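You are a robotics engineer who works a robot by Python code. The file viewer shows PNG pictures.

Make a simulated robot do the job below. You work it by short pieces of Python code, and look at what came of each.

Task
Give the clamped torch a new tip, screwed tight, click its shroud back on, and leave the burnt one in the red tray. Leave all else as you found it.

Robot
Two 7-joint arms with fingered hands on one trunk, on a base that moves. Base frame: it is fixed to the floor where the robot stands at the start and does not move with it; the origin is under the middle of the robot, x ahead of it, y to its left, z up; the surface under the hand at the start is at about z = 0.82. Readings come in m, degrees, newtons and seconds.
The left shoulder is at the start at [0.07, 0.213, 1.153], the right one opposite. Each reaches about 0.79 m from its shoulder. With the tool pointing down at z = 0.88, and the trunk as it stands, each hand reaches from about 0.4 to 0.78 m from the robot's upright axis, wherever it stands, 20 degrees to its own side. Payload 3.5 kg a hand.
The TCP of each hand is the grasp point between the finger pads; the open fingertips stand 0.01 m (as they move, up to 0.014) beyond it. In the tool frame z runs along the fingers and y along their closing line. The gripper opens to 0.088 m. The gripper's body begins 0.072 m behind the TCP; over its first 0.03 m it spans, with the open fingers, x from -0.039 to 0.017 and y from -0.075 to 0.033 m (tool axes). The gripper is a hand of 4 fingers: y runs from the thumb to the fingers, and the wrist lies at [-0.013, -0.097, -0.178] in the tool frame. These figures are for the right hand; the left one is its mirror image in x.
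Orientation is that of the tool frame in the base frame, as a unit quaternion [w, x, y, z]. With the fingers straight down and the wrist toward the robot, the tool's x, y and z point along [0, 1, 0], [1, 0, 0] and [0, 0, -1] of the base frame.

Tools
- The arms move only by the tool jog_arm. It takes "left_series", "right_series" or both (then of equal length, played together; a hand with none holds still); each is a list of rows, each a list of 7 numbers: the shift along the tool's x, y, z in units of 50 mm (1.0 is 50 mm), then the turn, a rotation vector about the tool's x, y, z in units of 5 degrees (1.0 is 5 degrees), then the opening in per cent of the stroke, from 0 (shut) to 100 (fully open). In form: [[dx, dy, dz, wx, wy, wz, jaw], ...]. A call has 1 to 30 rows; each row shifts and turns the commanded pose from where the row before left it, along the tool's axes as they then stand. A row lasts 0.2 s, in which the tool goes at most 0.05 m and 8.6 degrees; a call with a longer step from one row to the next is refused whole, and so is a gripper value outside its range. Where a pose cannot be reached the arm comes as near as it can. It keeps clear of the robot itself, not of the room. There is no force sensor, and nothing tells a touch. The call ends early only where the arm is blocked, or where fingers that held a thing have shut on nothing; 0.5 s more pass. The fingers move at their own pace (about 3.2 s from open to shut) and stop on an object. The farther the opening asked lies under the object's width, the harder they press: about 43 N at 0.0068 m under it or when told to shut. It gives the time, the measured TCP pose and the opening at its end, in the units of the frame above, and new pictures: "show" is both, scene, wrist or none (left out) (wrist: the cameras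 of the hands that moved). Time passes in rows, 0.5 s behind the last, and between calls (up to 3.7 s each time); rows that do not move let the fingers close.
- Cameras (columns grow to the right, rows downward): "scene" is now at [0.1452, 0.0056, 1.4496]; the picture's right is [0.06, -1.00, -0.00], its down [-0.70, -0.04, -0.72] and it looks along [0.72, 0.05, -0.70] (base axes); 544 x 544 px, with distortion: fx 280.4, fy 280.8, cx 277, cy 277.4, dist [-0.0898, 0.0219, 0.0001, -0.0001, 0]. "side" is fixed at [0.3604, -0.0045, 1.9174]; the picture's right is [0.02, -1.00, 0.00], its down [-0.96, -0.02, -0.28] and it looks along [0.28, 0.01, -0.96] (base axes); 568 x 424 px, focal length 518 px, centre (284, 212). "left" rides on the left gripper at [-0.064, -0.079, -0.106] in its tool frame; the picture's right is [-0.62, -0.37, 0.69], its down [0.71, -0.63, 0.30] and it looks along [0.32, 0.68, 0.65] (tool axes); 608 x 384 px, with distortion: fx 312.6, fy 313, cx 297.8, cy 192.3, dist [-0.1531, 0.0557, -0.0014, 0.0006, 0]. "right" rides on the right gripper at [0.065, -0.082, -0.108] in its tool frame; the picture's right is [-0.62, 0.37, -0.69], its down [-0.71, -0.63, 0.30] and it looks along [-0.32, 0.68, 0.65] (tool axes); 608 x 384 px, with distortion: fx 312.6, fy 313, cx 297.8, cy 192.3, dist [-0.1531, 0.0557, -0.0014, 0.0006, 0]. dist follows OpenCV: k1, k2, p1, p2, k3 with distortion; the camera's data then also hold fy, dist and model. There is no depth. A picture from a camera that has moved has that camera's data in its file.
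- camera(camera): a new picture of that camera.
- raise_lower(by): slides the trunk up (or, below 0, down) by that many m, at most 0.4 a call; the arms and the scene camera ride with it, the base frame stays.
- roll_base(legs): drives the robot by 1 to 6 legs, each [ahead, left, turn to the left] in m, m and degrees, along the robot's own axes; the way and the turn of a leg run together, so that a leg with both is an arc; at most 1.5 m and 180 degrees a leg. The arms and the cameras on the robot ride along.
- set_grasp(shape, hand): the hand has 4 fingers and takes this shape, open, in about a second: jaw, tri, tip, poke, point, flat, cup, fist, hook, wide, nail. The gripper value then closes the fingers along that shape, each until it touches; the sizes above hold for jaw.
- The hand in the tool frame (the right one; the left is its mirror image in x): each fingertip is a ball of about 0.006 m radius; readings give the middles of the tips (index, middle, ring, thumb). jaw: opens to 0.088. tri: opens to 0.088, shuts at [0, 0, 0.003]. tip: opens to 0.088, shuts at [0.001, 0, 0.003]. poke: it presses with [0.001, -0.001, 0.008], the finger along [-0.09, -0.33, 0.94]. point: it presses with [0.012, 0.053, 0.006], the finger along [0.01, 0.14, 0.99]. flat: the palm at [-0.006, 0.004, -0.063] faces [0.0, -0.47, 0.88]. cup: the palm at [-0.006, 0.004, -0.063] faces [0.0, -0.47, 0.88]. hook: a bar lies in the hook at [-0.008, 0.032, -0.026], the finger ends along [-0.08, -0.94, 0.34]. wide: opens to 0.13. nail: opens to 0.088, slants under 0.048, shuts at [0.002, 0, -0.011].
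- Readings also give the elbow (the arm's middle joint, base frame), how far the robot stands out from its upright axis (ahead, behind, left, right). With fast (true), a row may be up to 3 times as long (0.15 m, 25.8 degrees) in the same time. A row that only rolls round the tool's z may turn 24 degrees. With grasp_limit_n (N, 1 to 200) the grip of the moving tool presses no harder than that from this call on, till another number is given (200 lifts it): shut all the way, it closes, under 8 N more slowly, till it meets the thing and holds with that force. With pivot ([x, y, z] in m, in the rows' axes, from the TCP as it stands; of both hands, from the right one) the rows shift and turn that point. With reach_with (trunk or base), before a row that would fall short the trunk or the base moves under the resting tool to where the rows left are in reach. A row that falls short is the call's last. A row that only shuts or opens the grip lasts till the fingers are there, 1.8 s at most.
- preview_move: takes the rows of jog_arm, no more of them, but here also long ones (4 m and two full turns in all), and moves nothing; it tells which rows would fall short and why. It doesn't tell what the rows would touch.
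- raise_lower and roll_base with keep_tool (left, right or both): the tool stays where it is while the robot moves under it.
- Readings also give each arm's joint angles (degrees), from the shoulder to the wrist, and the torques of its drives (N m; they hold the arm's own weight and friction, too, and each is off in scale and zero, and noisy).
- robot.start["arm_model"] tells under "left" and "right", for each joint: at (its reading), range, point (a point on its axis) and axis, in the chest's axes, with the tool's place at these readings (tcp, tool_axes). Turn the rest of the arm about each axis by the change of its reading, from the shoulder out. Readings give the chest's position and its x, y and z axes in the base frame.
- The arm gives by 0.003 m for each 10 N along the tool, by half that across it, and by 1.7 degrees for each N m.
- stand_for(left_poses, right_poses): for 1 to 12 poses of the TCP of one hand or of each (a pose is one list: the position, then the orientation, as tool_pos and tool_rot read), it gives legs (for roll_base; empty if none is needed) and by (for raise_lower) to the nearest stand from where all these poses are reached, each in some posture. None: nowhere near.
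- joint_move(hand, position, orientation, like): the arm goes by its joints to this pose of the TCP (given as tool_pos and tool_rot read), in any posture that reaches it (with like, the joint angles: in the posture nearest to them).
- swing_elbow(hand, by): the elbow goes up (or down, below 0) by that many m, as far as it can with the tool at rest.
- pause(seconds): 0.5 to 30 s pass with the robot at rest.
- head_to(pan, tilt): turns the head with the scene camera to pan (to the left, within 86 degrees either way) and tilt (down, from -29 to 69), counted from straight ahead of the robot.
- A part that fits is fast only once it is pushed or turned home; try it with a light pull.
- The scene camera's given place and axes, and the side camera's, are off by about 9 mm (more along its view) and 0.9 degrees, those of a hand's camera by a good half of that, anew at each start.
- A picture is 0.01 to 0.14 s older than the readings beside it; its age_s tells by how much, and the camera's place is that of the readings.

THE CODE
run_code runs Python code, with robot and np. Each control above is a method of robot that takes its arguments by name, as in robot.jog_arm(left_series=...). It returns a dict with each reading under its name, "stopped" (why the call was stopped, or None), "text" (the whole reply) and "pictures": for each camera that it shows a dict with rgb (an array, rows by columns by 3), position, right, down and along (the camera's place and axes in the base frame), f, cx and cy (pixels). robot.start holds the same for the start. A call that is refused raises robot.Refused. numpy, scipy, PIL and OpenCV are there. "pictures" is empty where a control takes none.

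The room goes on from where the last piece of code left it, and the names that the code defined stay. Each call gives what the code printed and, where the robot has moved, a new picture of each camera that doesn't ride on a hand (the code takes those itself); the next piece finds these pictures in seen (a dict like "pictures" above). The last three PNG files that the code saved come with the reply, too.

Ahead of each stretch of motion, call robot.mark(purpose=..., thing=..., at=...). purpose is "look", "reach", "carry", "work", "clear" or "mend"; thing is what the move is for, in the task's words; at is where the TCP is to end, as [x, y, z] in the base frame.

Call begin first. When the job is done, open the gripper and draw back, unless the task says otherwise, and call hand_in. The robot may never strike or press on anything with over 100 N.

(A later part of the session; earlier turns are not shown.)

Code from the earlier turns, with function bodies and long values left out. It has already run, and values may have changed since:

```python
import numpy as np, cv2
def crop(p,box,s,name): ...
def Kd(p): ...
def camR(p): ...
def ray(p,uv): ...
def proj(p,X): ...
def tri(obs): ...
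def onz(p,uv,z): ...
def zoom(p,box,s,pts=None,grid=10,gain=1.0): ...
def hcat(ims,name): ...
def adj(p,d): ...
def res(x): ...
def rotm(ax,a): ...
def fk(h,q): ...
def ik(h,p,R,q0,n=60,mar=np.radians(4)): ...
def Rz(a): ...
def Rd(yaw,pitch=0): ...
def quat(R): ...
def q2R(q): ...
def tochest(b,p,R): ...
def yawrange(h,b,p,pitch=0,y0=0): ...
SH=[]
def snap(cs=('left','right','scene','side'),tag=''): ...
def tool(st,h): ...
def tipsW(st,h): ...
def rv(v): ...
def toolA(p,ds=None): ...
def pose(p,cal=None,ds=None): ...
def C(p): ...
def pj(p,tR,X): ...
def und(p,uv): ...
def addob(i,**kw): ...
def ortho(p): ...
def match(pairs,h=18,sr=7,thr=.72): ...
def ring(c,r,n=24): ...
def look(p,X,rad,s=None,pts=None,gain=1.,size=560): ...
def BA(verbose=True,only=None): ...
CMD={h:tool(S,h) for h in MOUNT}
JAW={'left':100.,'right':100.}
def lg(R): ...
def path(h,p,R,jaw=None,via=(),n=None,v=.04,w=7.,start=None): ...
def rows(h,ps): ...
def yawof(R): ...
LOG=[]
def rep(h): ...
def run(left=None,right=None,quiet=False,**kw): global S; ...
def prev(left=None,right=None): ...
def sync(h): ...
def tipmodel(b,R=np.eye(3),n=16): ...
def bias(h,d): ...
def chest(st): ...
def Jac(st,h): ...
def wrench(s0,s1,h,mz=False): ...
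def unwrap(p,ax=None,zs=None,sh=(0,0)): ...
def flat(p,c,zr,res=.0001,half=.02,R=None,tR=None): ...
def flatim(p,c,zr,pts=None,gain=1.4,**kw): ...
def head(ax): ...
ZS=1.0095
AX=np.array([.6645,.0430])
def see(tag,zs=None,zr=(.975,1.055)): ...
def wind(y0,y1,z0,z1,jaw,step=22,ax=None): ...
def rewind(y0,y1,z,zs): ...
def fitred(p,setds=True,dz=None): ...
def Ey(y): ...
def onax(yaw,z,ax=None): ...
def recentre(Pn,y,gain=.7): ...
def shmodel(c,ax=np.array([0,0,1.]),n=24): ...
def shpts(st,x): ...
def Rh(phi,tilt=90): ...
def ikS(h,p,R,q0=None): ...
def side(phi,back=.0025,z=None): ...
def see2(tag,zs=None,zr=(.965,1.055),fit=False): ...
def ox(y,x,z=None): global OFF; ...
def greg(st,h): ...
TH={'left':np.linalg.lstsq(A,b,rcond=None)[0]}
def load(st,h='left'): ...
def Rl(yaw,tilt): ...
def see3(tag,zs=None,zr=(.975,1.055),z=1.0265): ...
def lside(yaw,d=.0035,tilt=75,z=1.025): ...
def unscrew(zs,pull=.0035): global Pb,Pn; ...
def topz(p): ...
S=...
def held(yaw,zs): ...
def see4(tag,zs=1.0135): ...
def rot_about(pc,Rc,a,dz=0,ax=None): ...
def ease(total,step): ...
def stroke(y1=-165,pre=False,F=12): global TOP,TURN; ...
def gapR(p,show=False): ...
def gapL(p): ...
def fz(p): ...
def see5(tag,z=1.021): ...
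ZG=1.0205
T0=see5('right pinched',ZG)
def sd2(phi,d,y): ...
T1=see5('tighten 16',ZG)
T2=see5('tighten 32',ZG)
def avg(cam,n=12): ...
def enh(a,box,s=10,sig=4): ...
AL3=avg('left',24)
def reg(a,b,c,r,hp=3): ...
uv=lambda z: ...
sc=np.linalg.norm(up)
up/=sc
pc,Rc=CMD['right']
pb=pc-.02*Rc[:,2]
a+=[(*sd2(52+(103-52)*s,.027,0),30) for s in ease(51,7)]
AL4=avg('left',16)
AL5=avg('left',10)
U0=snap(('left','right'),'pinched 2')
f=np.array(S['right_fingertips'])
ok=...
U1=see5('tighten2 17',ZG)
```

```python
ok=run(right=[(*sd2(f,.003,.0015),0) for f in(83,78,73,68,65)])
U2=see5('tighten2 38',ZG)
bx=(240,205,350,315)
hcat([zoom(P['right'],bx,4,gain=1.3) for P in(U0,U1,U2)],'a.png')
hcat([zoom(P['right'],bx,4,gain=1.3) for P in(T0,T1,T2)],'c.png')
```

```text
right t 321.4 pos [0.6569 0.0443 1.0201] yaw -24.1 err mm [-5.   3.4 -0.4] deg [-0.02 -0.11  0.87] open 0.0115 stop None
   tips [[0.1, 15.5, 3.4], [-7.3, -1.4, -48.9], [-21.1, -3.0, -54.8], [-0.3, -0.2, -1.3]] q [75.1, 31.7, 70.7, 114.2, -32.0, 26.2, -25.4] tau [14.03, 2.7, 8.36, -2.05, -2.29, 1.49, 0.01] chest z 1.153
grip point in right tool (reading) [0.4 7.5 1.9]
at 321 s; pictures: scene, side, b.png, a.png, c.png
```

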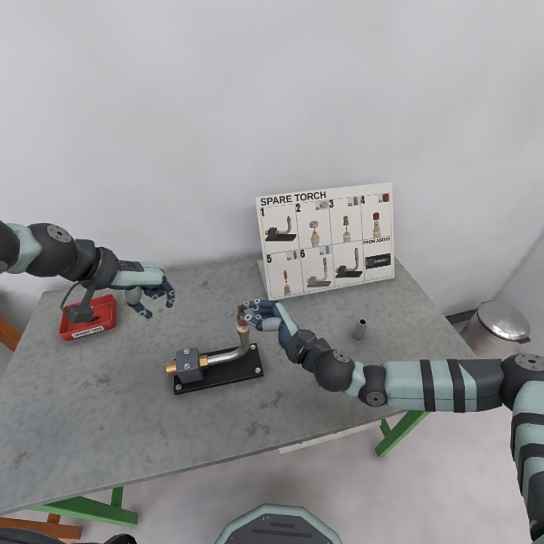

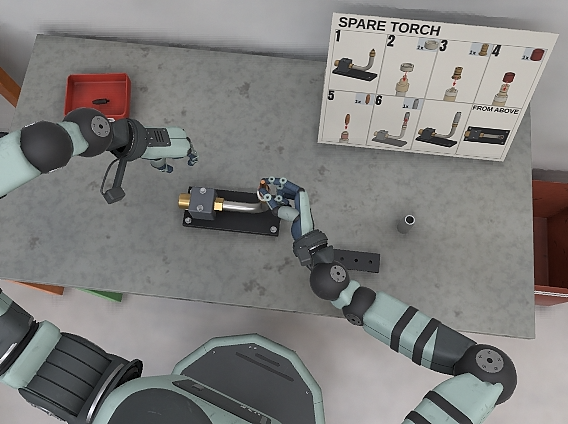

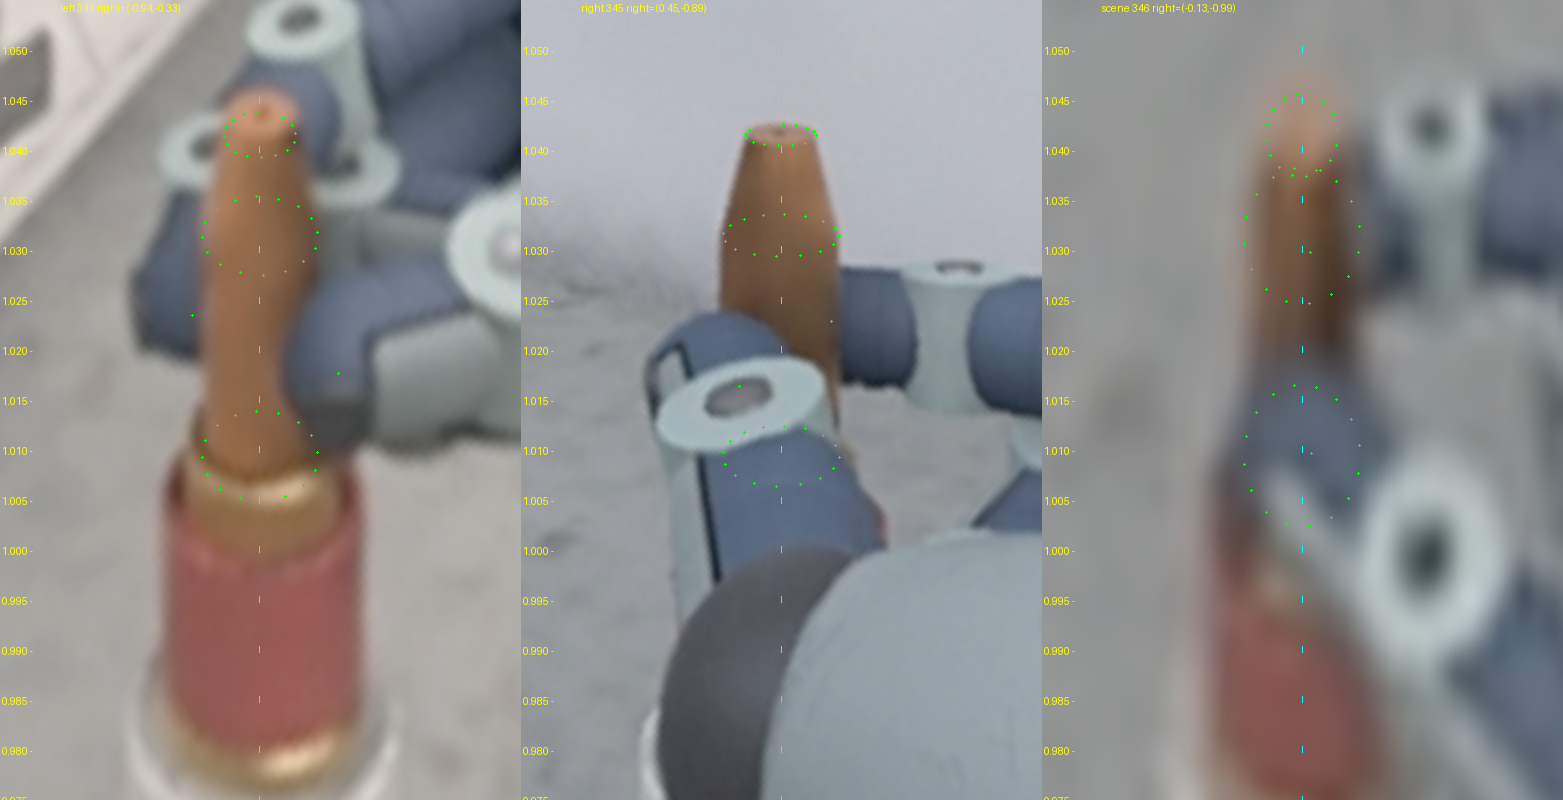

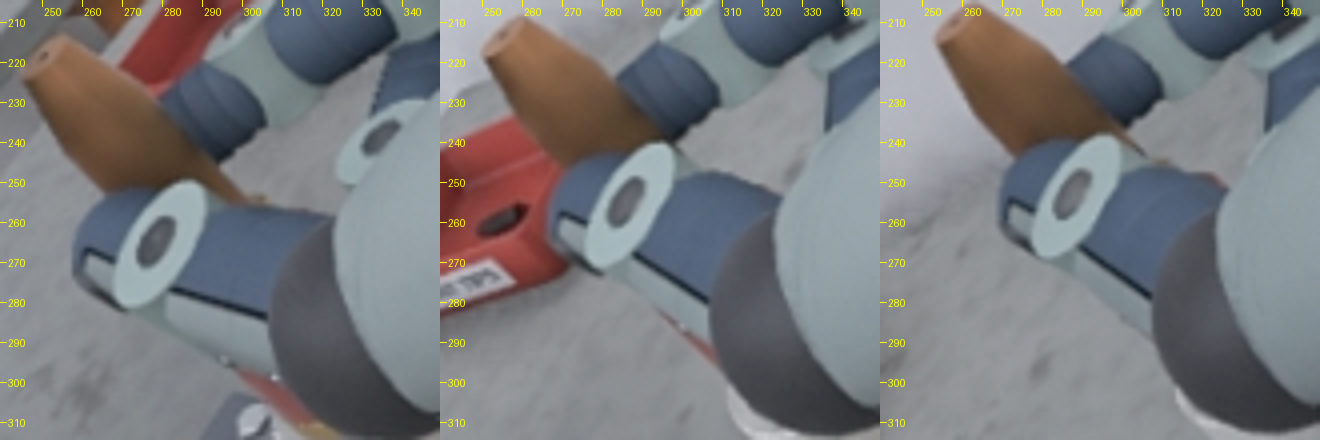

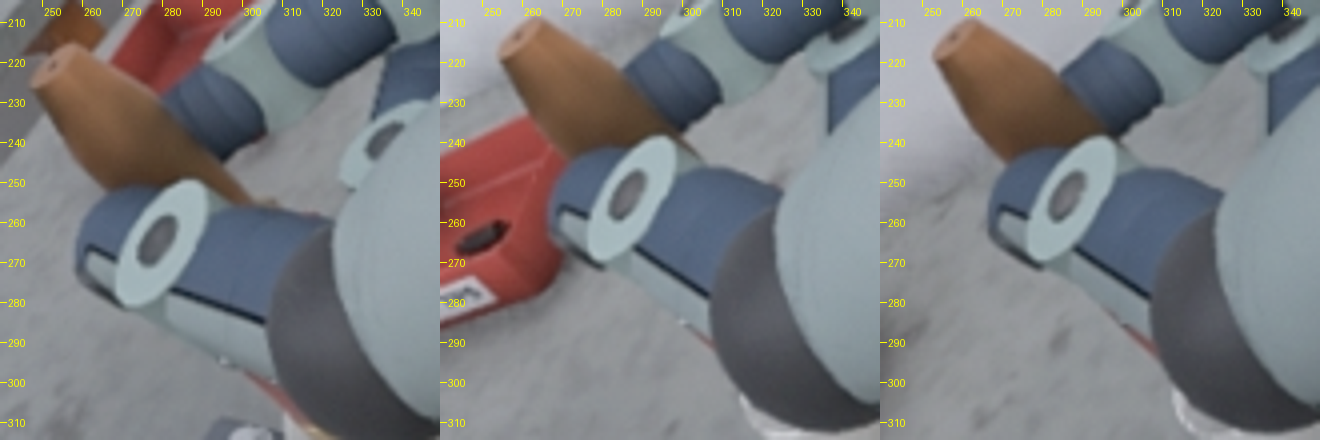

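```python
robot.mark(purpose='clear',thing='new tip',at=[.652,.016,1.0205])
ok=run(right=[(*CMD['right'],34),(*sd2(65,.012,0),34),(*sd2(65,.03,0),34)])
Pn=see5('tightened',ZG)
AL6=avg('left',16);AR6=avg('right',10)
p=Pn['left']
for nm,im in(('306',SH[306]['rgb']),('310',SH[310]['rgb']),('AL3',AL3),('AL4',AL4),('AL5',AL5)):
    d0,e0=reg(AL6,im,uv(.968),11);d1,e1=reg(AL6,im,uv(1.0405),3);d2,e2=reg(AL6,im,uv(1.005),3.5);d3,e3=reg(AL6,im,uv(.997),3.5);d4,e4=reg(AL6,im,uv(.978),4)
    print(nm,d0.round(2),'top/band/redtop/flange mm',[((d-d0)@up/sc).round(3) for d in(d1,d2,d3,d4)],np.round([e0,e1,e2,e3,e4],3))
```

```text
right t 323.3 pos [0.6495 0.0141 1.0198] yaw -24.9 err mm [-2.3 -1.7 -0.7] deg [-0.07 -0.04  0.11] open 0.0308 stop None
   tips [[0.2, 21.0, 2.8], [-7.4, -4.1, -40.0], [-20.9, -5.8, -47.3], [0.4, -21.3, 2.3]] q [74.8, 37.1, 71.1, 116.4, -31.3, 23.5, -25.6] tau [12.7, -0.3, 6.69, 1.99, -1.21, -0.46, 0.02] chest z 1.1531
grip point in right tool (reading) [ 0.7  1.4 32.5]
6.252764011808046
6.524484941071251
306 [ 0.31 -0.01] top/band/redtop/flange mm [np.float64(0.028), np.float64(-0.038), np.float64(-0.063), np.float64(-0.033)] [0.044 0.069 0.033 0.026 0.042]
310 [ 0.54 -0.9 ] top/band/redtop/flange mm [np.float64(0.052), np.float64(-0.023), np.float64(-0.137), np.float64(0.032)] [0.038 0.05  0.06  0.028 0.029]
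AL3 [ 0.06 -1.62] top/band/redtop/flange mm [np.float64(-0.033), np.float64(-0.032), np.float64(-0.16), np.float64(0.024)] [0.053 0.043 0.045 0.031 0.051]
AL4 [ 0.23 -1.3 ] top/band/redtop/flange mm [np.float64(0.052), np.float64(-0.014), np.float64(-0.167), np.float64(0.021)] [0.048 0.078 0.046 0.024 0.047]
AL5 [ 0.   -1.08] top/band/redtop/flange mm [np.float64(0.037), np.float64(-0.007), np.float64(-0.32), np.float64(0.02)] [0.044 0.057 0.053 0.034 0.04 ]
at 323 s; pictures: scene, side, b.png
```

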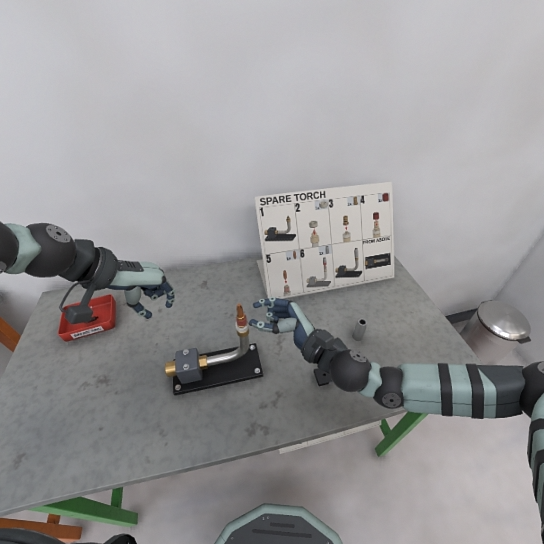

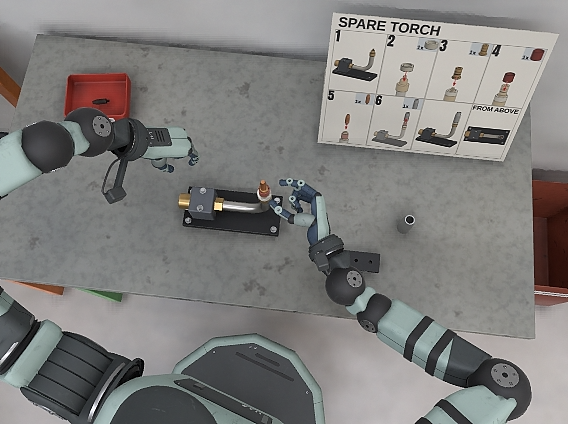

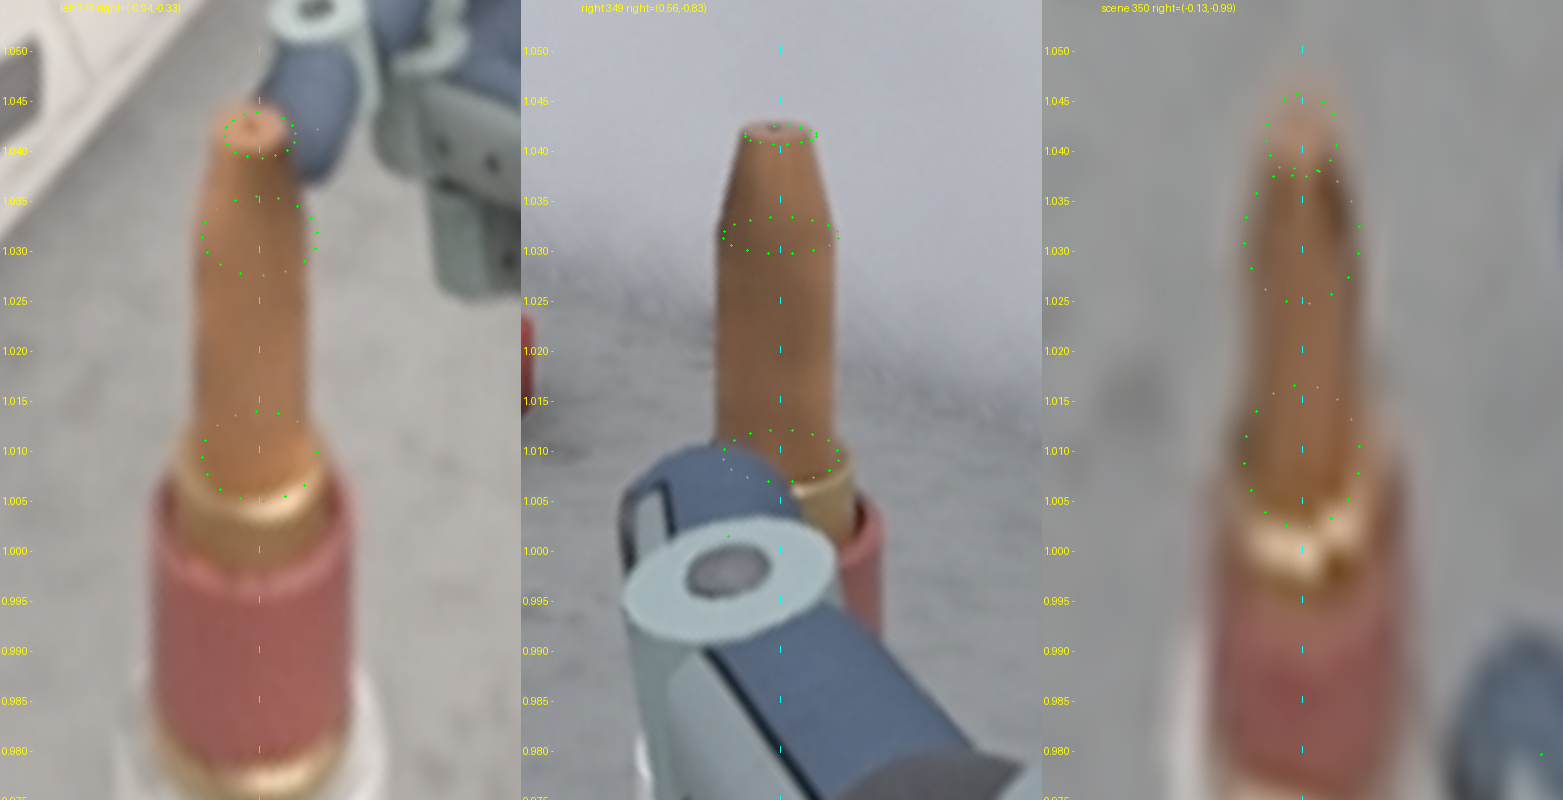

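```python
for i,(h,c,s) in enumerate(LOG[:32]):
    if h=='right':
        t,R=tool(s,'right')
        print(i,s['t'],c[0].round(4),round(float(yawof(c[1]))),((t-c[0])*1e3).round(1),s['right_opening'],(np.array(s['right_fingertips'])*1e3).round(1).tolist(),s['right_joint torques'])
print([(p['id'],p['cam'],p['tag'],p['st']['t']) for p in SH[:75] if p['cam']=='right'])
ph=np.array([.6417,-.254,.93])
ps=path('right',ph,Rd(15),34,via=[(.635,-.10,1.04),(.6417,-.25,1.01)])
print(len(ps));prev(right=ps)
```

```text
0 6.4 [0.6634 0.0444 1.066 ] 35 [-3.1 -1.7  1.6] 0.0602 [[8.0, 36.8, 3.0], [-7.2, 36.3, 2.7], [-21.5, -6.2, -46.1], [-0.2, -37.1, 3.0]] [13.32, 2.83, 5.53, -3.81, -0.62, 0.19, -0.04]
1 7.9 [0.663  0.0425 1.012 ] 35 [2.1 2.7 0.7] 0.0422 [[6.8, 27.0, 3.1], [-7.3, 27.5, 4.3], [-21.5, -6.2, -46.1], [-0.2, -29.4, 2.1]] [14.17, 3.04, 5.91, -3.19, -0.61, 0.34, 0.06]
2 8.8 [0.663  0.0425 1.012 ] 35 [ 1.9  1.2 -0.9] 0.0317 [[6.8, 22.7, 4.4], [-7.7, 22.1, 2.9], [-21.5, -6.2, -46.1], [-0.5, -22.6, 3.4]] [14.06, 2.28, 5.61, -3.42, -0.7, 0.32, 0.03]
3 10.3 [0.6633 0.0427 1.012 ] 35 [-1.4 -0.2 -0.5] 0.0186 [[8.2, 15.2, 2.4], [-8.9, 16.4, 3.2], [-19.9, -5.4, -50.4], [-1.4, -15.6, 2.0]] [14.13, 2.79, 6.01, -3.18, -0.57, 0.36, -0.07]
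4 11.8 [0.6633 0.0427 1.032 ] 35 [ 0.2 -0.4 -0.7] 0.0156 [[8.3, 14.2, 3.4], [-7.3, 18.3, 2.8], [-20.6, -4.1, -55.3], [-8.0, -13.1, 0.9]] [13.31, 2.63, 5.73, -3.63, -0.53, 0.05, -0.05]
5 13.4 [0.6633 0.0427 1.054 ] 35 [-2.7  0.7 -0.5] 0.0196 [[7.3, 16.2, 3.1], [-8.0, 13.7, 3.4], [-20.6, -4.1, -55.3], [4.2, -16.5, 3.3]] [13.8, 2.48, 6.15, -4.01, -0.83, 0.22, 0.02]
6 16.7 [ 0.6  -0.21  1.11] 45 [-1.8 -1.2  0.7] 0.0197 [[6.9, 16.6, 2.7], [-8.1, 14.5, 2.9], [-20.6, -4.1, -55.3], [-0.4, -16.7, 2.1]] [13.37, -4.04, 6.15, -4.08, -0.82, -0.06, 0.06]
30 89.5 [ 0.645  -0.255   0.8485] 15 [-3.1 -0.8 -0.5] 0.0197 [[8.5, 16.7, 4.1], [-7.1, 15.5, 2.2], [-20.6, -4.1, -55.3], [0.1, -16.3, 1.6]] [13.72, -1.48, 5.62, -2.05, -0.64, 0.11, -0.06]
31 92.3 [ 0.645 -0.255  0.92 ] 15 [-2.9  0.6 -2. ] 0.0586 [[8.4, 35.6, 4.7], [-7.5, 34.8, 2.6], [-20.2, -5.6, -47.2], [-0.6, -35.1, 3.0]] [13.92, -2.77, 6.41, -2.07, -0.88, 0.14, 0.0]
[(1, 'right', 'start', 0.0), (5, 'right', 'stand', 2.3), (9, 'right', 'above shroud', 6.4), (12, 'right', 'around shroud', 8.8), (13, 'right', 'shroud gripped', 10.3), (14, 'right', 'shroud pulled', 11.8), (16, 'right', 'shroud pulled 2', 13.4), (19, 'right', 'shroud parked', 16.7), (23, 'right', 'above burnt', 22.3), (27, 'right', 'around burnt', 23.4), (29, 'right', 'burnt gripped', 25.5), (31, 'right', 'turn40', 26.8), (33, 'right', 'opened', 27.7), (35, 'right', 'rewound', 30.0), (38, 'right', 'centred', 30.6), (41, 'right', 'pinch turn30', 32.1), (44, 'right', 'pinch turn45', 33.6), (47, 'right', 'stroke1 end', 36.5), (50, 'right', 'rewound2', 40.2), (53, 'right', 'stroke2 end', 44.1), (56, 'right', 'rewound', 47.8), (59, 'right', 'stroke3 end', 52.1), (62, 'right', 'rewound', 55.9), (65, 'right', 'stroke4 end', 59.8), (68, 'right', 'back1 end', 62.9), (71, 'right',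 'rewound', 67.4), (74, 'right', 'back2 end', 71.6)]
16
every row is in reach
right fingertips at the last pose, as now bent (base frame): [[0.661, -0.249, 0.927], [0.638, -0.262, 0.97], [0.64, -0.276, 0.977], [0.619, -0.26, 0.927]]
at 323 s; pictures: scene, side
```

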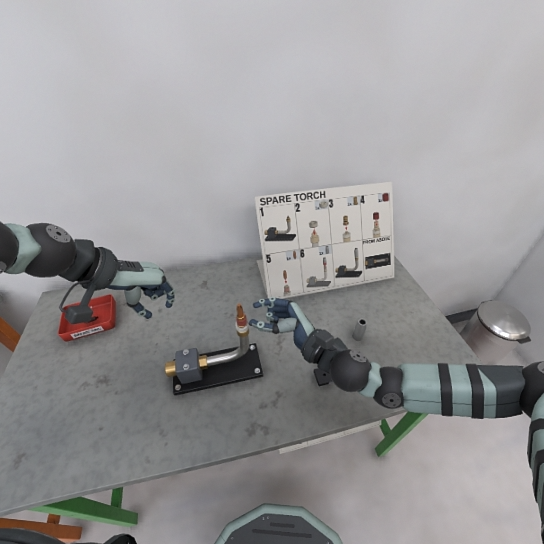

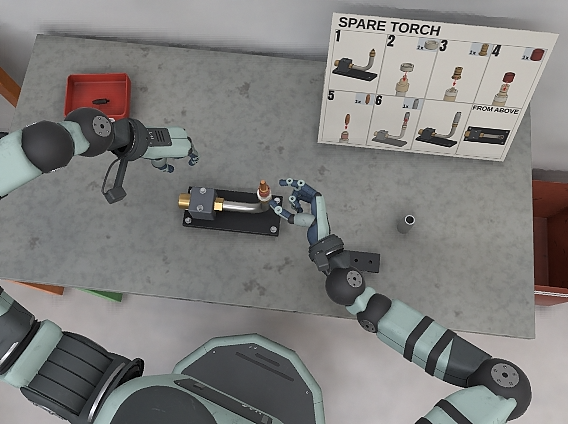

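```python
robot.mark(purpose='reach',thing='shroud',at=[.6417,-.254,.848])
bias('right',[-.0015,-.0008,-.0005])
SX=np.array([.6417,-.254]);RS=Rd(20)
ps=path('right',np.r_[SX,.925],RS,34,via=[(.635,-.10,1.04),(.6417,-.25,1.01)])
ok=run(right=ps,grasp_limit_n=14)
if ok:
    S=robot.set_grasp(shape='tri',hand='right');JAW['right']=100;rep('right')
Pn=snap(('left','right','scene','side'),'over shroud')
m=shmodel(np.r_[SX,.8195])
hcat([flatim(Pn[c],SX,(.805,.90),m,half=.024,res=.00013) for c in('right','scene','left')],'b.png')
```

```text
right t 327.0 pos [ 0.6416 -0.2535  0.9274] yaw 20.1 err mm [-0.1  0.5  2.4] deg [-0.    0.    0.11] open 0.0309 stop None
   tips [[0.2, 21.0, 2.8], [-7.4, -4.1, -40.0], [-20.9, -5.8, -47.3], [0.4, -21.3, 2.3]] q [117.4, 38.8, 44.9, 92.7, 24.2, -11.4, -72.5] tau [14.12, -2.35, 6.03, -2.57, -0.9, 0.22, 0.07] chest z 1.1549
right t 327.9 pos [ 0.6417 -0.2535  0.9275] yaw 20.1 err mm [0.  0.5 2.5] deg [ 0.09 -0.07  0.11] open 0.081 stop None
   tips [[6.7, 48.3, 2.8], [-7.9, 47.8, 3.3], [-20.9, -5.8, -47.3], [0.4, -49.5, 0.9]] q [117.4, 38.8, 44.9, 92.7, 24.2, -11.4, -72.4] tau [14.84, -1.95, 6.01, -2.49, -0.84, 0.12, 0.02] chest z 1.1549
at 328 s; pictures: scene, side, b.png
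```

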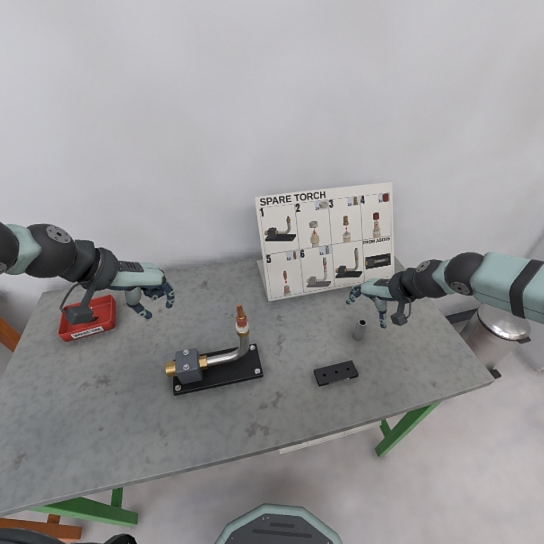

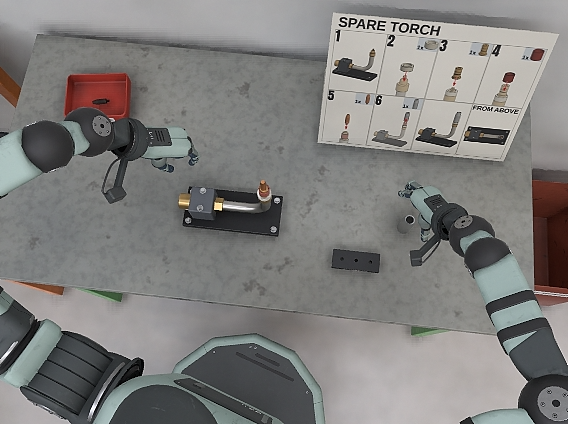

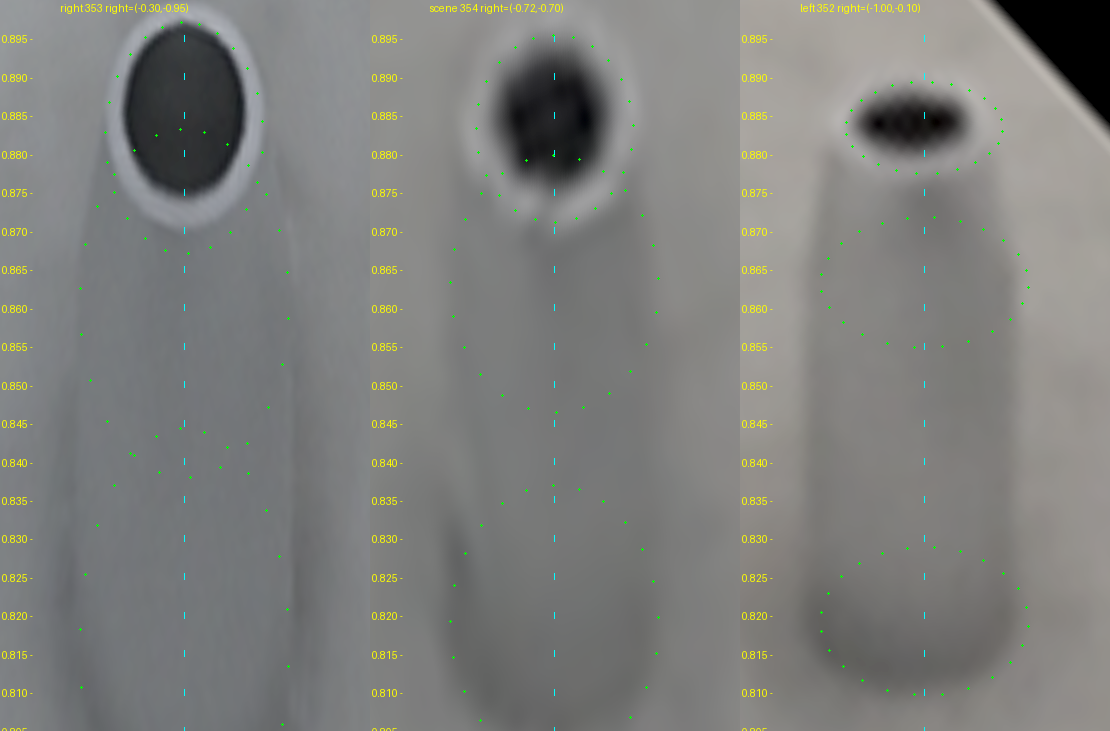

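```python
bias('right',[-.0008,.0005,.0016])
SX=np.array([.6422,-.2542])
ps=[(p,R,44) for p,R,_ in path('right',np.r_[SX,.8485],RS,n=8)]
ok=run(right=ps)
Pn=snap(('left','right','scene','side'),'around shroud 2')
m=np.vstack([shmodel(np.r_[SX,.8195]),tipsW(S,'right')[[0,1,3]]])
hcat([flatim(Pn[c],SX,(.805,.90),m,half=.03,res=.00013) for c in('right','scene','left')],'b.png')
```

```text
right t 329.9 pos [ 0.644  -0.2555  0.8486] yaw 20.1 err mm [ 1.8 -1.3  0.1] deg [-0.07 -0.09  0.11] open 0.0368 stop None
   tips [[7.0, 25.5, 2.9], [-7.9, 24.9, 2.7], [-21.0, -6.5, -46.5], [-1.0, -26.5, 3.8]] q [106.3, 36.9, 43.9, 88.1, 17.0, -6.9, -76.0] tau [15.25, -1.63, 5.9, -1.52, -0.92, 0.14, -0.04] chest z 1.1523
at 330 s; pictures: scene, side, b.png
```

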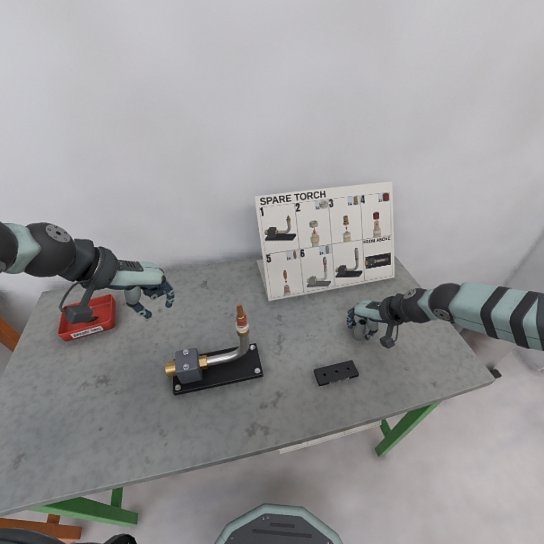

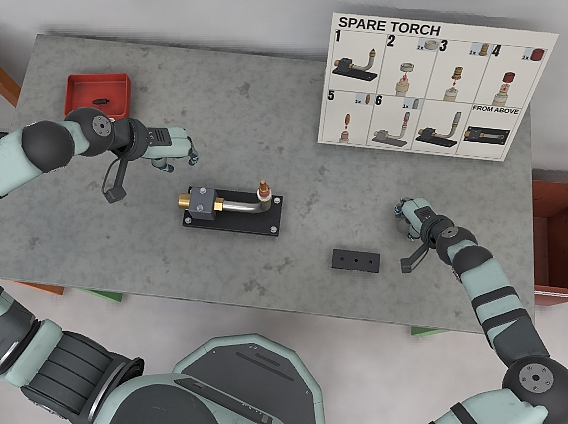

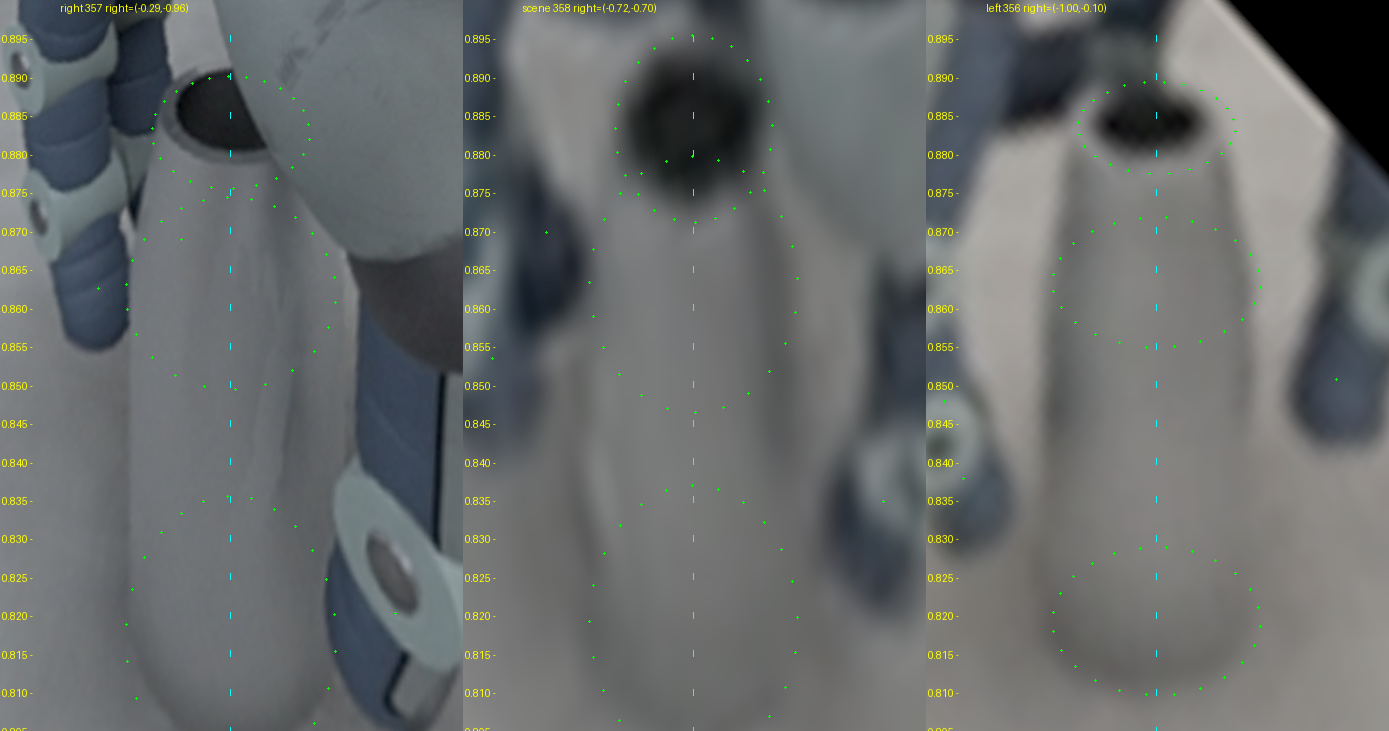

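```python
pc,Rc=CMD['right'];pc=pc+[-.0003,.0007,0]
ok=run(right=[(pc,Rc,36),(pc,Rc,0),(pc,Rc,0)],grasp_limit_n=14)
G0=snap(('right',),'shroud gripped 2')
f=np.array(S['right_fingertips'])
if ok and f[0,1]-f[3,1]>.027 and abs(f[3,0])<.004:
    robot.mark(purpose='carry',thing='shroud',at=[.6645,.043,1.011])
    RS2=Rd(35)
    ps=path('right',np.r_[AX,1.081],RS2,0,via=[(.642,-.254,1.03),(.655,-.06,1.12),(.6645,.043,1.125)],v=.035)
    print(np.array([p for p,_,_ in ps]).round(3).tolist())
    ok=run(right=ps)
Pn=snap(('left','right','scene','side'),'shroud over tip')
t,R=tool(S,'right')
m=np.vstack([shmodel(np.r_[AX,t[2]-.029]),tipmodel(np.r_[AX,ZS])])
hcat([flatim(Pn[c],AX,(1.0,1.125),m,half=.03,res=.00014) for c in('right','scene','left')],'b.png')
```

```text
right t 331.9 pos [ 0.6426 -0.2543  0.8468] yaw 20.1 err mm [ 0.7 -0.8 -1.7] deg [ 0.09 -0.07  0.11] open 0.0215 stop None
   tips [[7.6, 16.4, 2.9], [-7.1, 18.0, 2.4], [-21.4, -6.2, -51.2], [-0.4, -16.2, 1.8]] q [106.1, 36.9, 43.9, 88.1, 16.9, -6.8, -75.9] tau [15.05, -1.17, 6.2, -1.8, -0.98, 0.1, 0.01] chest z 1.1523
[[0.642, -0.253, 0.862], [0.642, -0.25, 0.888], [0.643, -0.241, 0.921], [0.644, -0.228, 0.951], [0.645, -0.211, 0.98], [0.646, -0.19, 1.006], [0.648, -0.166, 1.029], [0.65, -0.139, 1.049], [0.652, -0.111, 1.067], [0.654, -0.082, 1.082], [0.657, -0.05, 1.094], [0.659, -0.018, 1.102], [0.662, 0.015, 1.104], [0.664, 0.039, 1.093], [0.664, 0.043, 1.081]]
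right t 335.4 pos [0.6657 0.0448 1.0809] yaw 35.1 err mm [ 1.2  1.8 -0.1] deg [0.15 0.05 0.08] open 0.0207 stop None
   tips [[7.6, 16.4, 2.9], [-8.3, 17.1, 3.2], [-21.5, -4.4, -55.0], [-0.4, -16.2, 1.8]] q [131.3, 5.9, 66.6, 90.6, 35.7, -19.2, -46.9] tau [13.64, 2.64, 5.22, -4.22, -0.77, 0.32, 0.06] chest z 1.1532
at 335 s; pictures: scene, side, b.png
```

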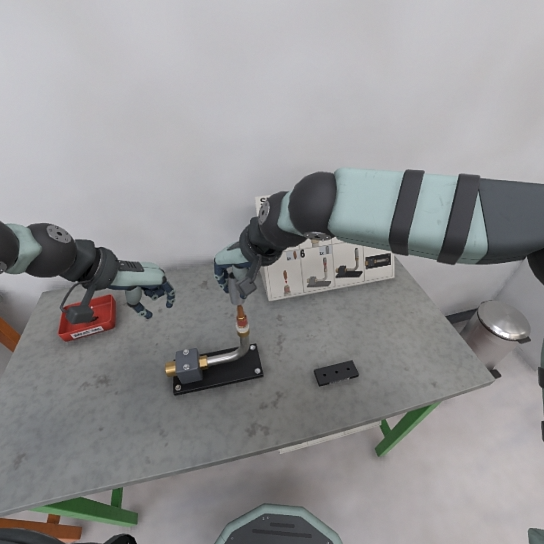

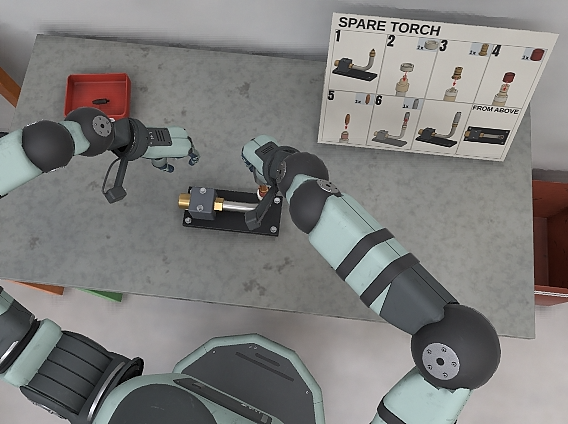

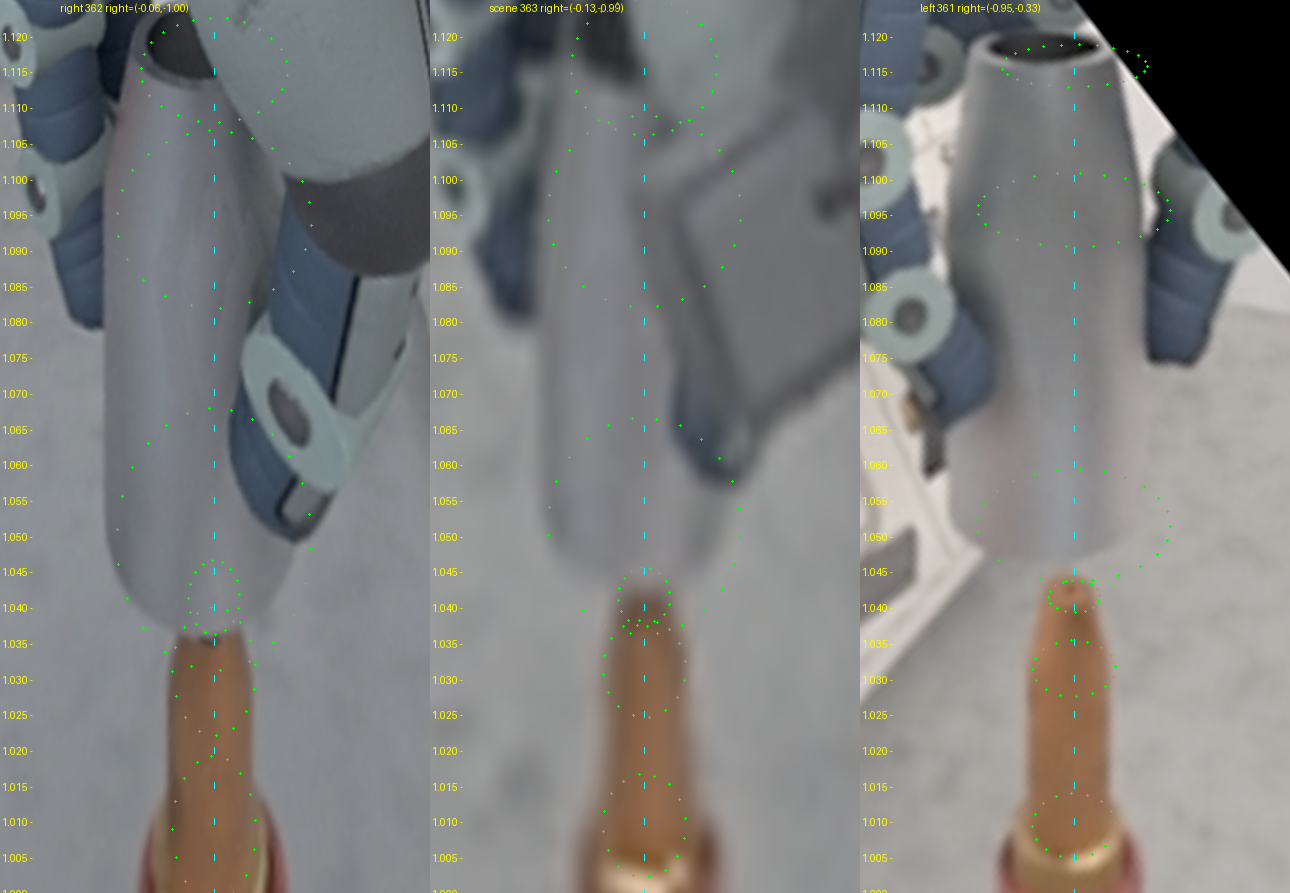

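```python
cxy=AX-[.0030,.0009]
ps=path('right',np.r_[cxy,1.0335],RS2,0,via=[np.r_[cxy,1.07]],v=.012)
ok=run(right=ps)
def see6(tag,zb=None):
    Pn=snap(('left','right','scene'),tag)
    t,R=tool(S,'right')
    m=np.vstack([shmodel(np.r_[AX,zb or t[2]-.0265]),ring([*AX,.982],.0135,24)])
    hcat([flatim(Pn[c],AX,(.945,1.08),m,half=.028,res=.00014) for c in('right','scene','left')],'b.png');return Pn
Pn=see6('shroud half on')
```

```text
right t 337.0 pos [0.6625 0.0444 1.0323] yaw 35.1 err mm [ 1.   2.3 -1.2] deg [0.   0.   0.08] open 0.0206 stop None
   tips [[7.6, 16.4, 2.9], [-8.3, 17.1, 3.2], [-21.4, -3.2, -54.4], [-0.7, -16.4, 1.9]] q [126.9, 5.9, 63.9, 94.6, 32.8, -12.2, -47.0] tau [13.61, 2.47, 5.82, -4.44, -0.76, 0.31, -0.05] chest z 1.1537
at 337 s; pictures: scene, side, b.png
```

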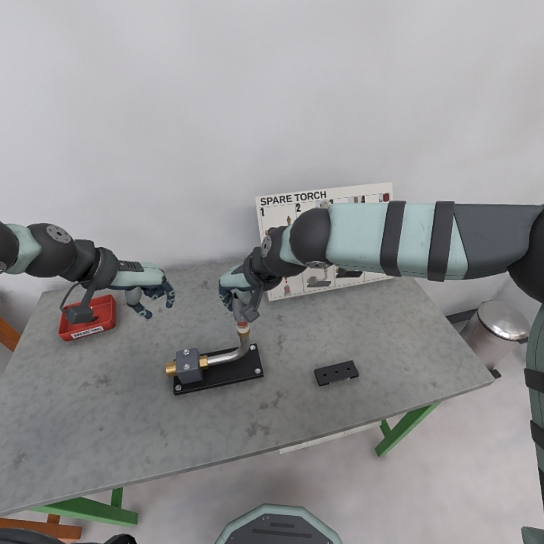

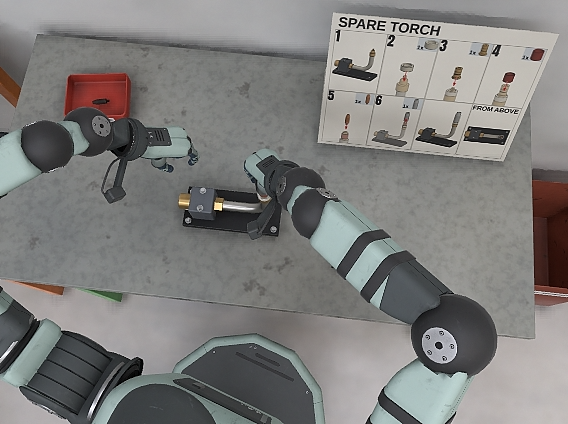

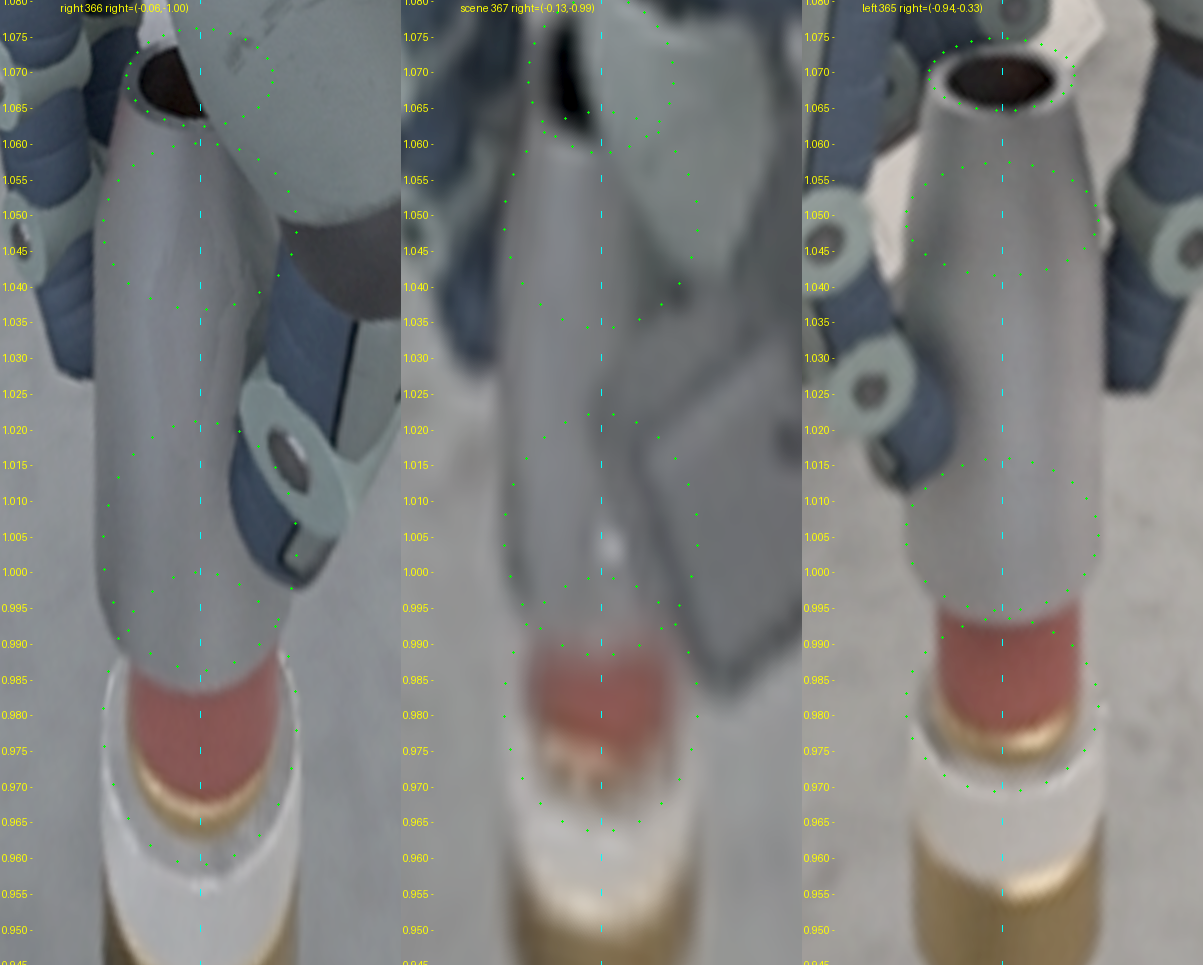

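```python
robot.mark(purpose='work',thing='shroud',at=[.662,.042,1.008])
cxy=cxy-[.0007,.0009]
ok=run(right=[(np.r_[cxy,z],RS2,0) for z in(1.032,1.028,1.023,1.018,1.014,1.0115,1.0095)])
Pn=see6('shroud down',.982)
print(TH.keys())
p0=SH[12];m=shmodel(np.r_[AX,.982])
hcat([flatim(p,AX,(.945,1.08),m,half=.028,res=.00014) for p in(SH[12],SH[13],Pn['right'])],'a.png')
```

```text
right t 338.9 pos [0.6638 0.0427 1.0111] yaw 35.1 err mm [3.  1.5 1.6] deg [0.15 0.05 0.08] open 0.0207 stop None
   tips [[7.6, 16.4, 2.9], [-8.3, 17.1, 3.2], [-21.4, -3.2, -54.4], [-0.3, -15.7, 2.8]] q [124.7, 5.8, 62.3, 95.4, 31.2, -9.4, -47.7] tau [12.76, 2.6, 4.54, -3.68, -0.34, 0.4, 0.04] chest z 1.1537
dict_keys(['left'])
at 339 s; pictures: scene, side, b.png, a.png
```

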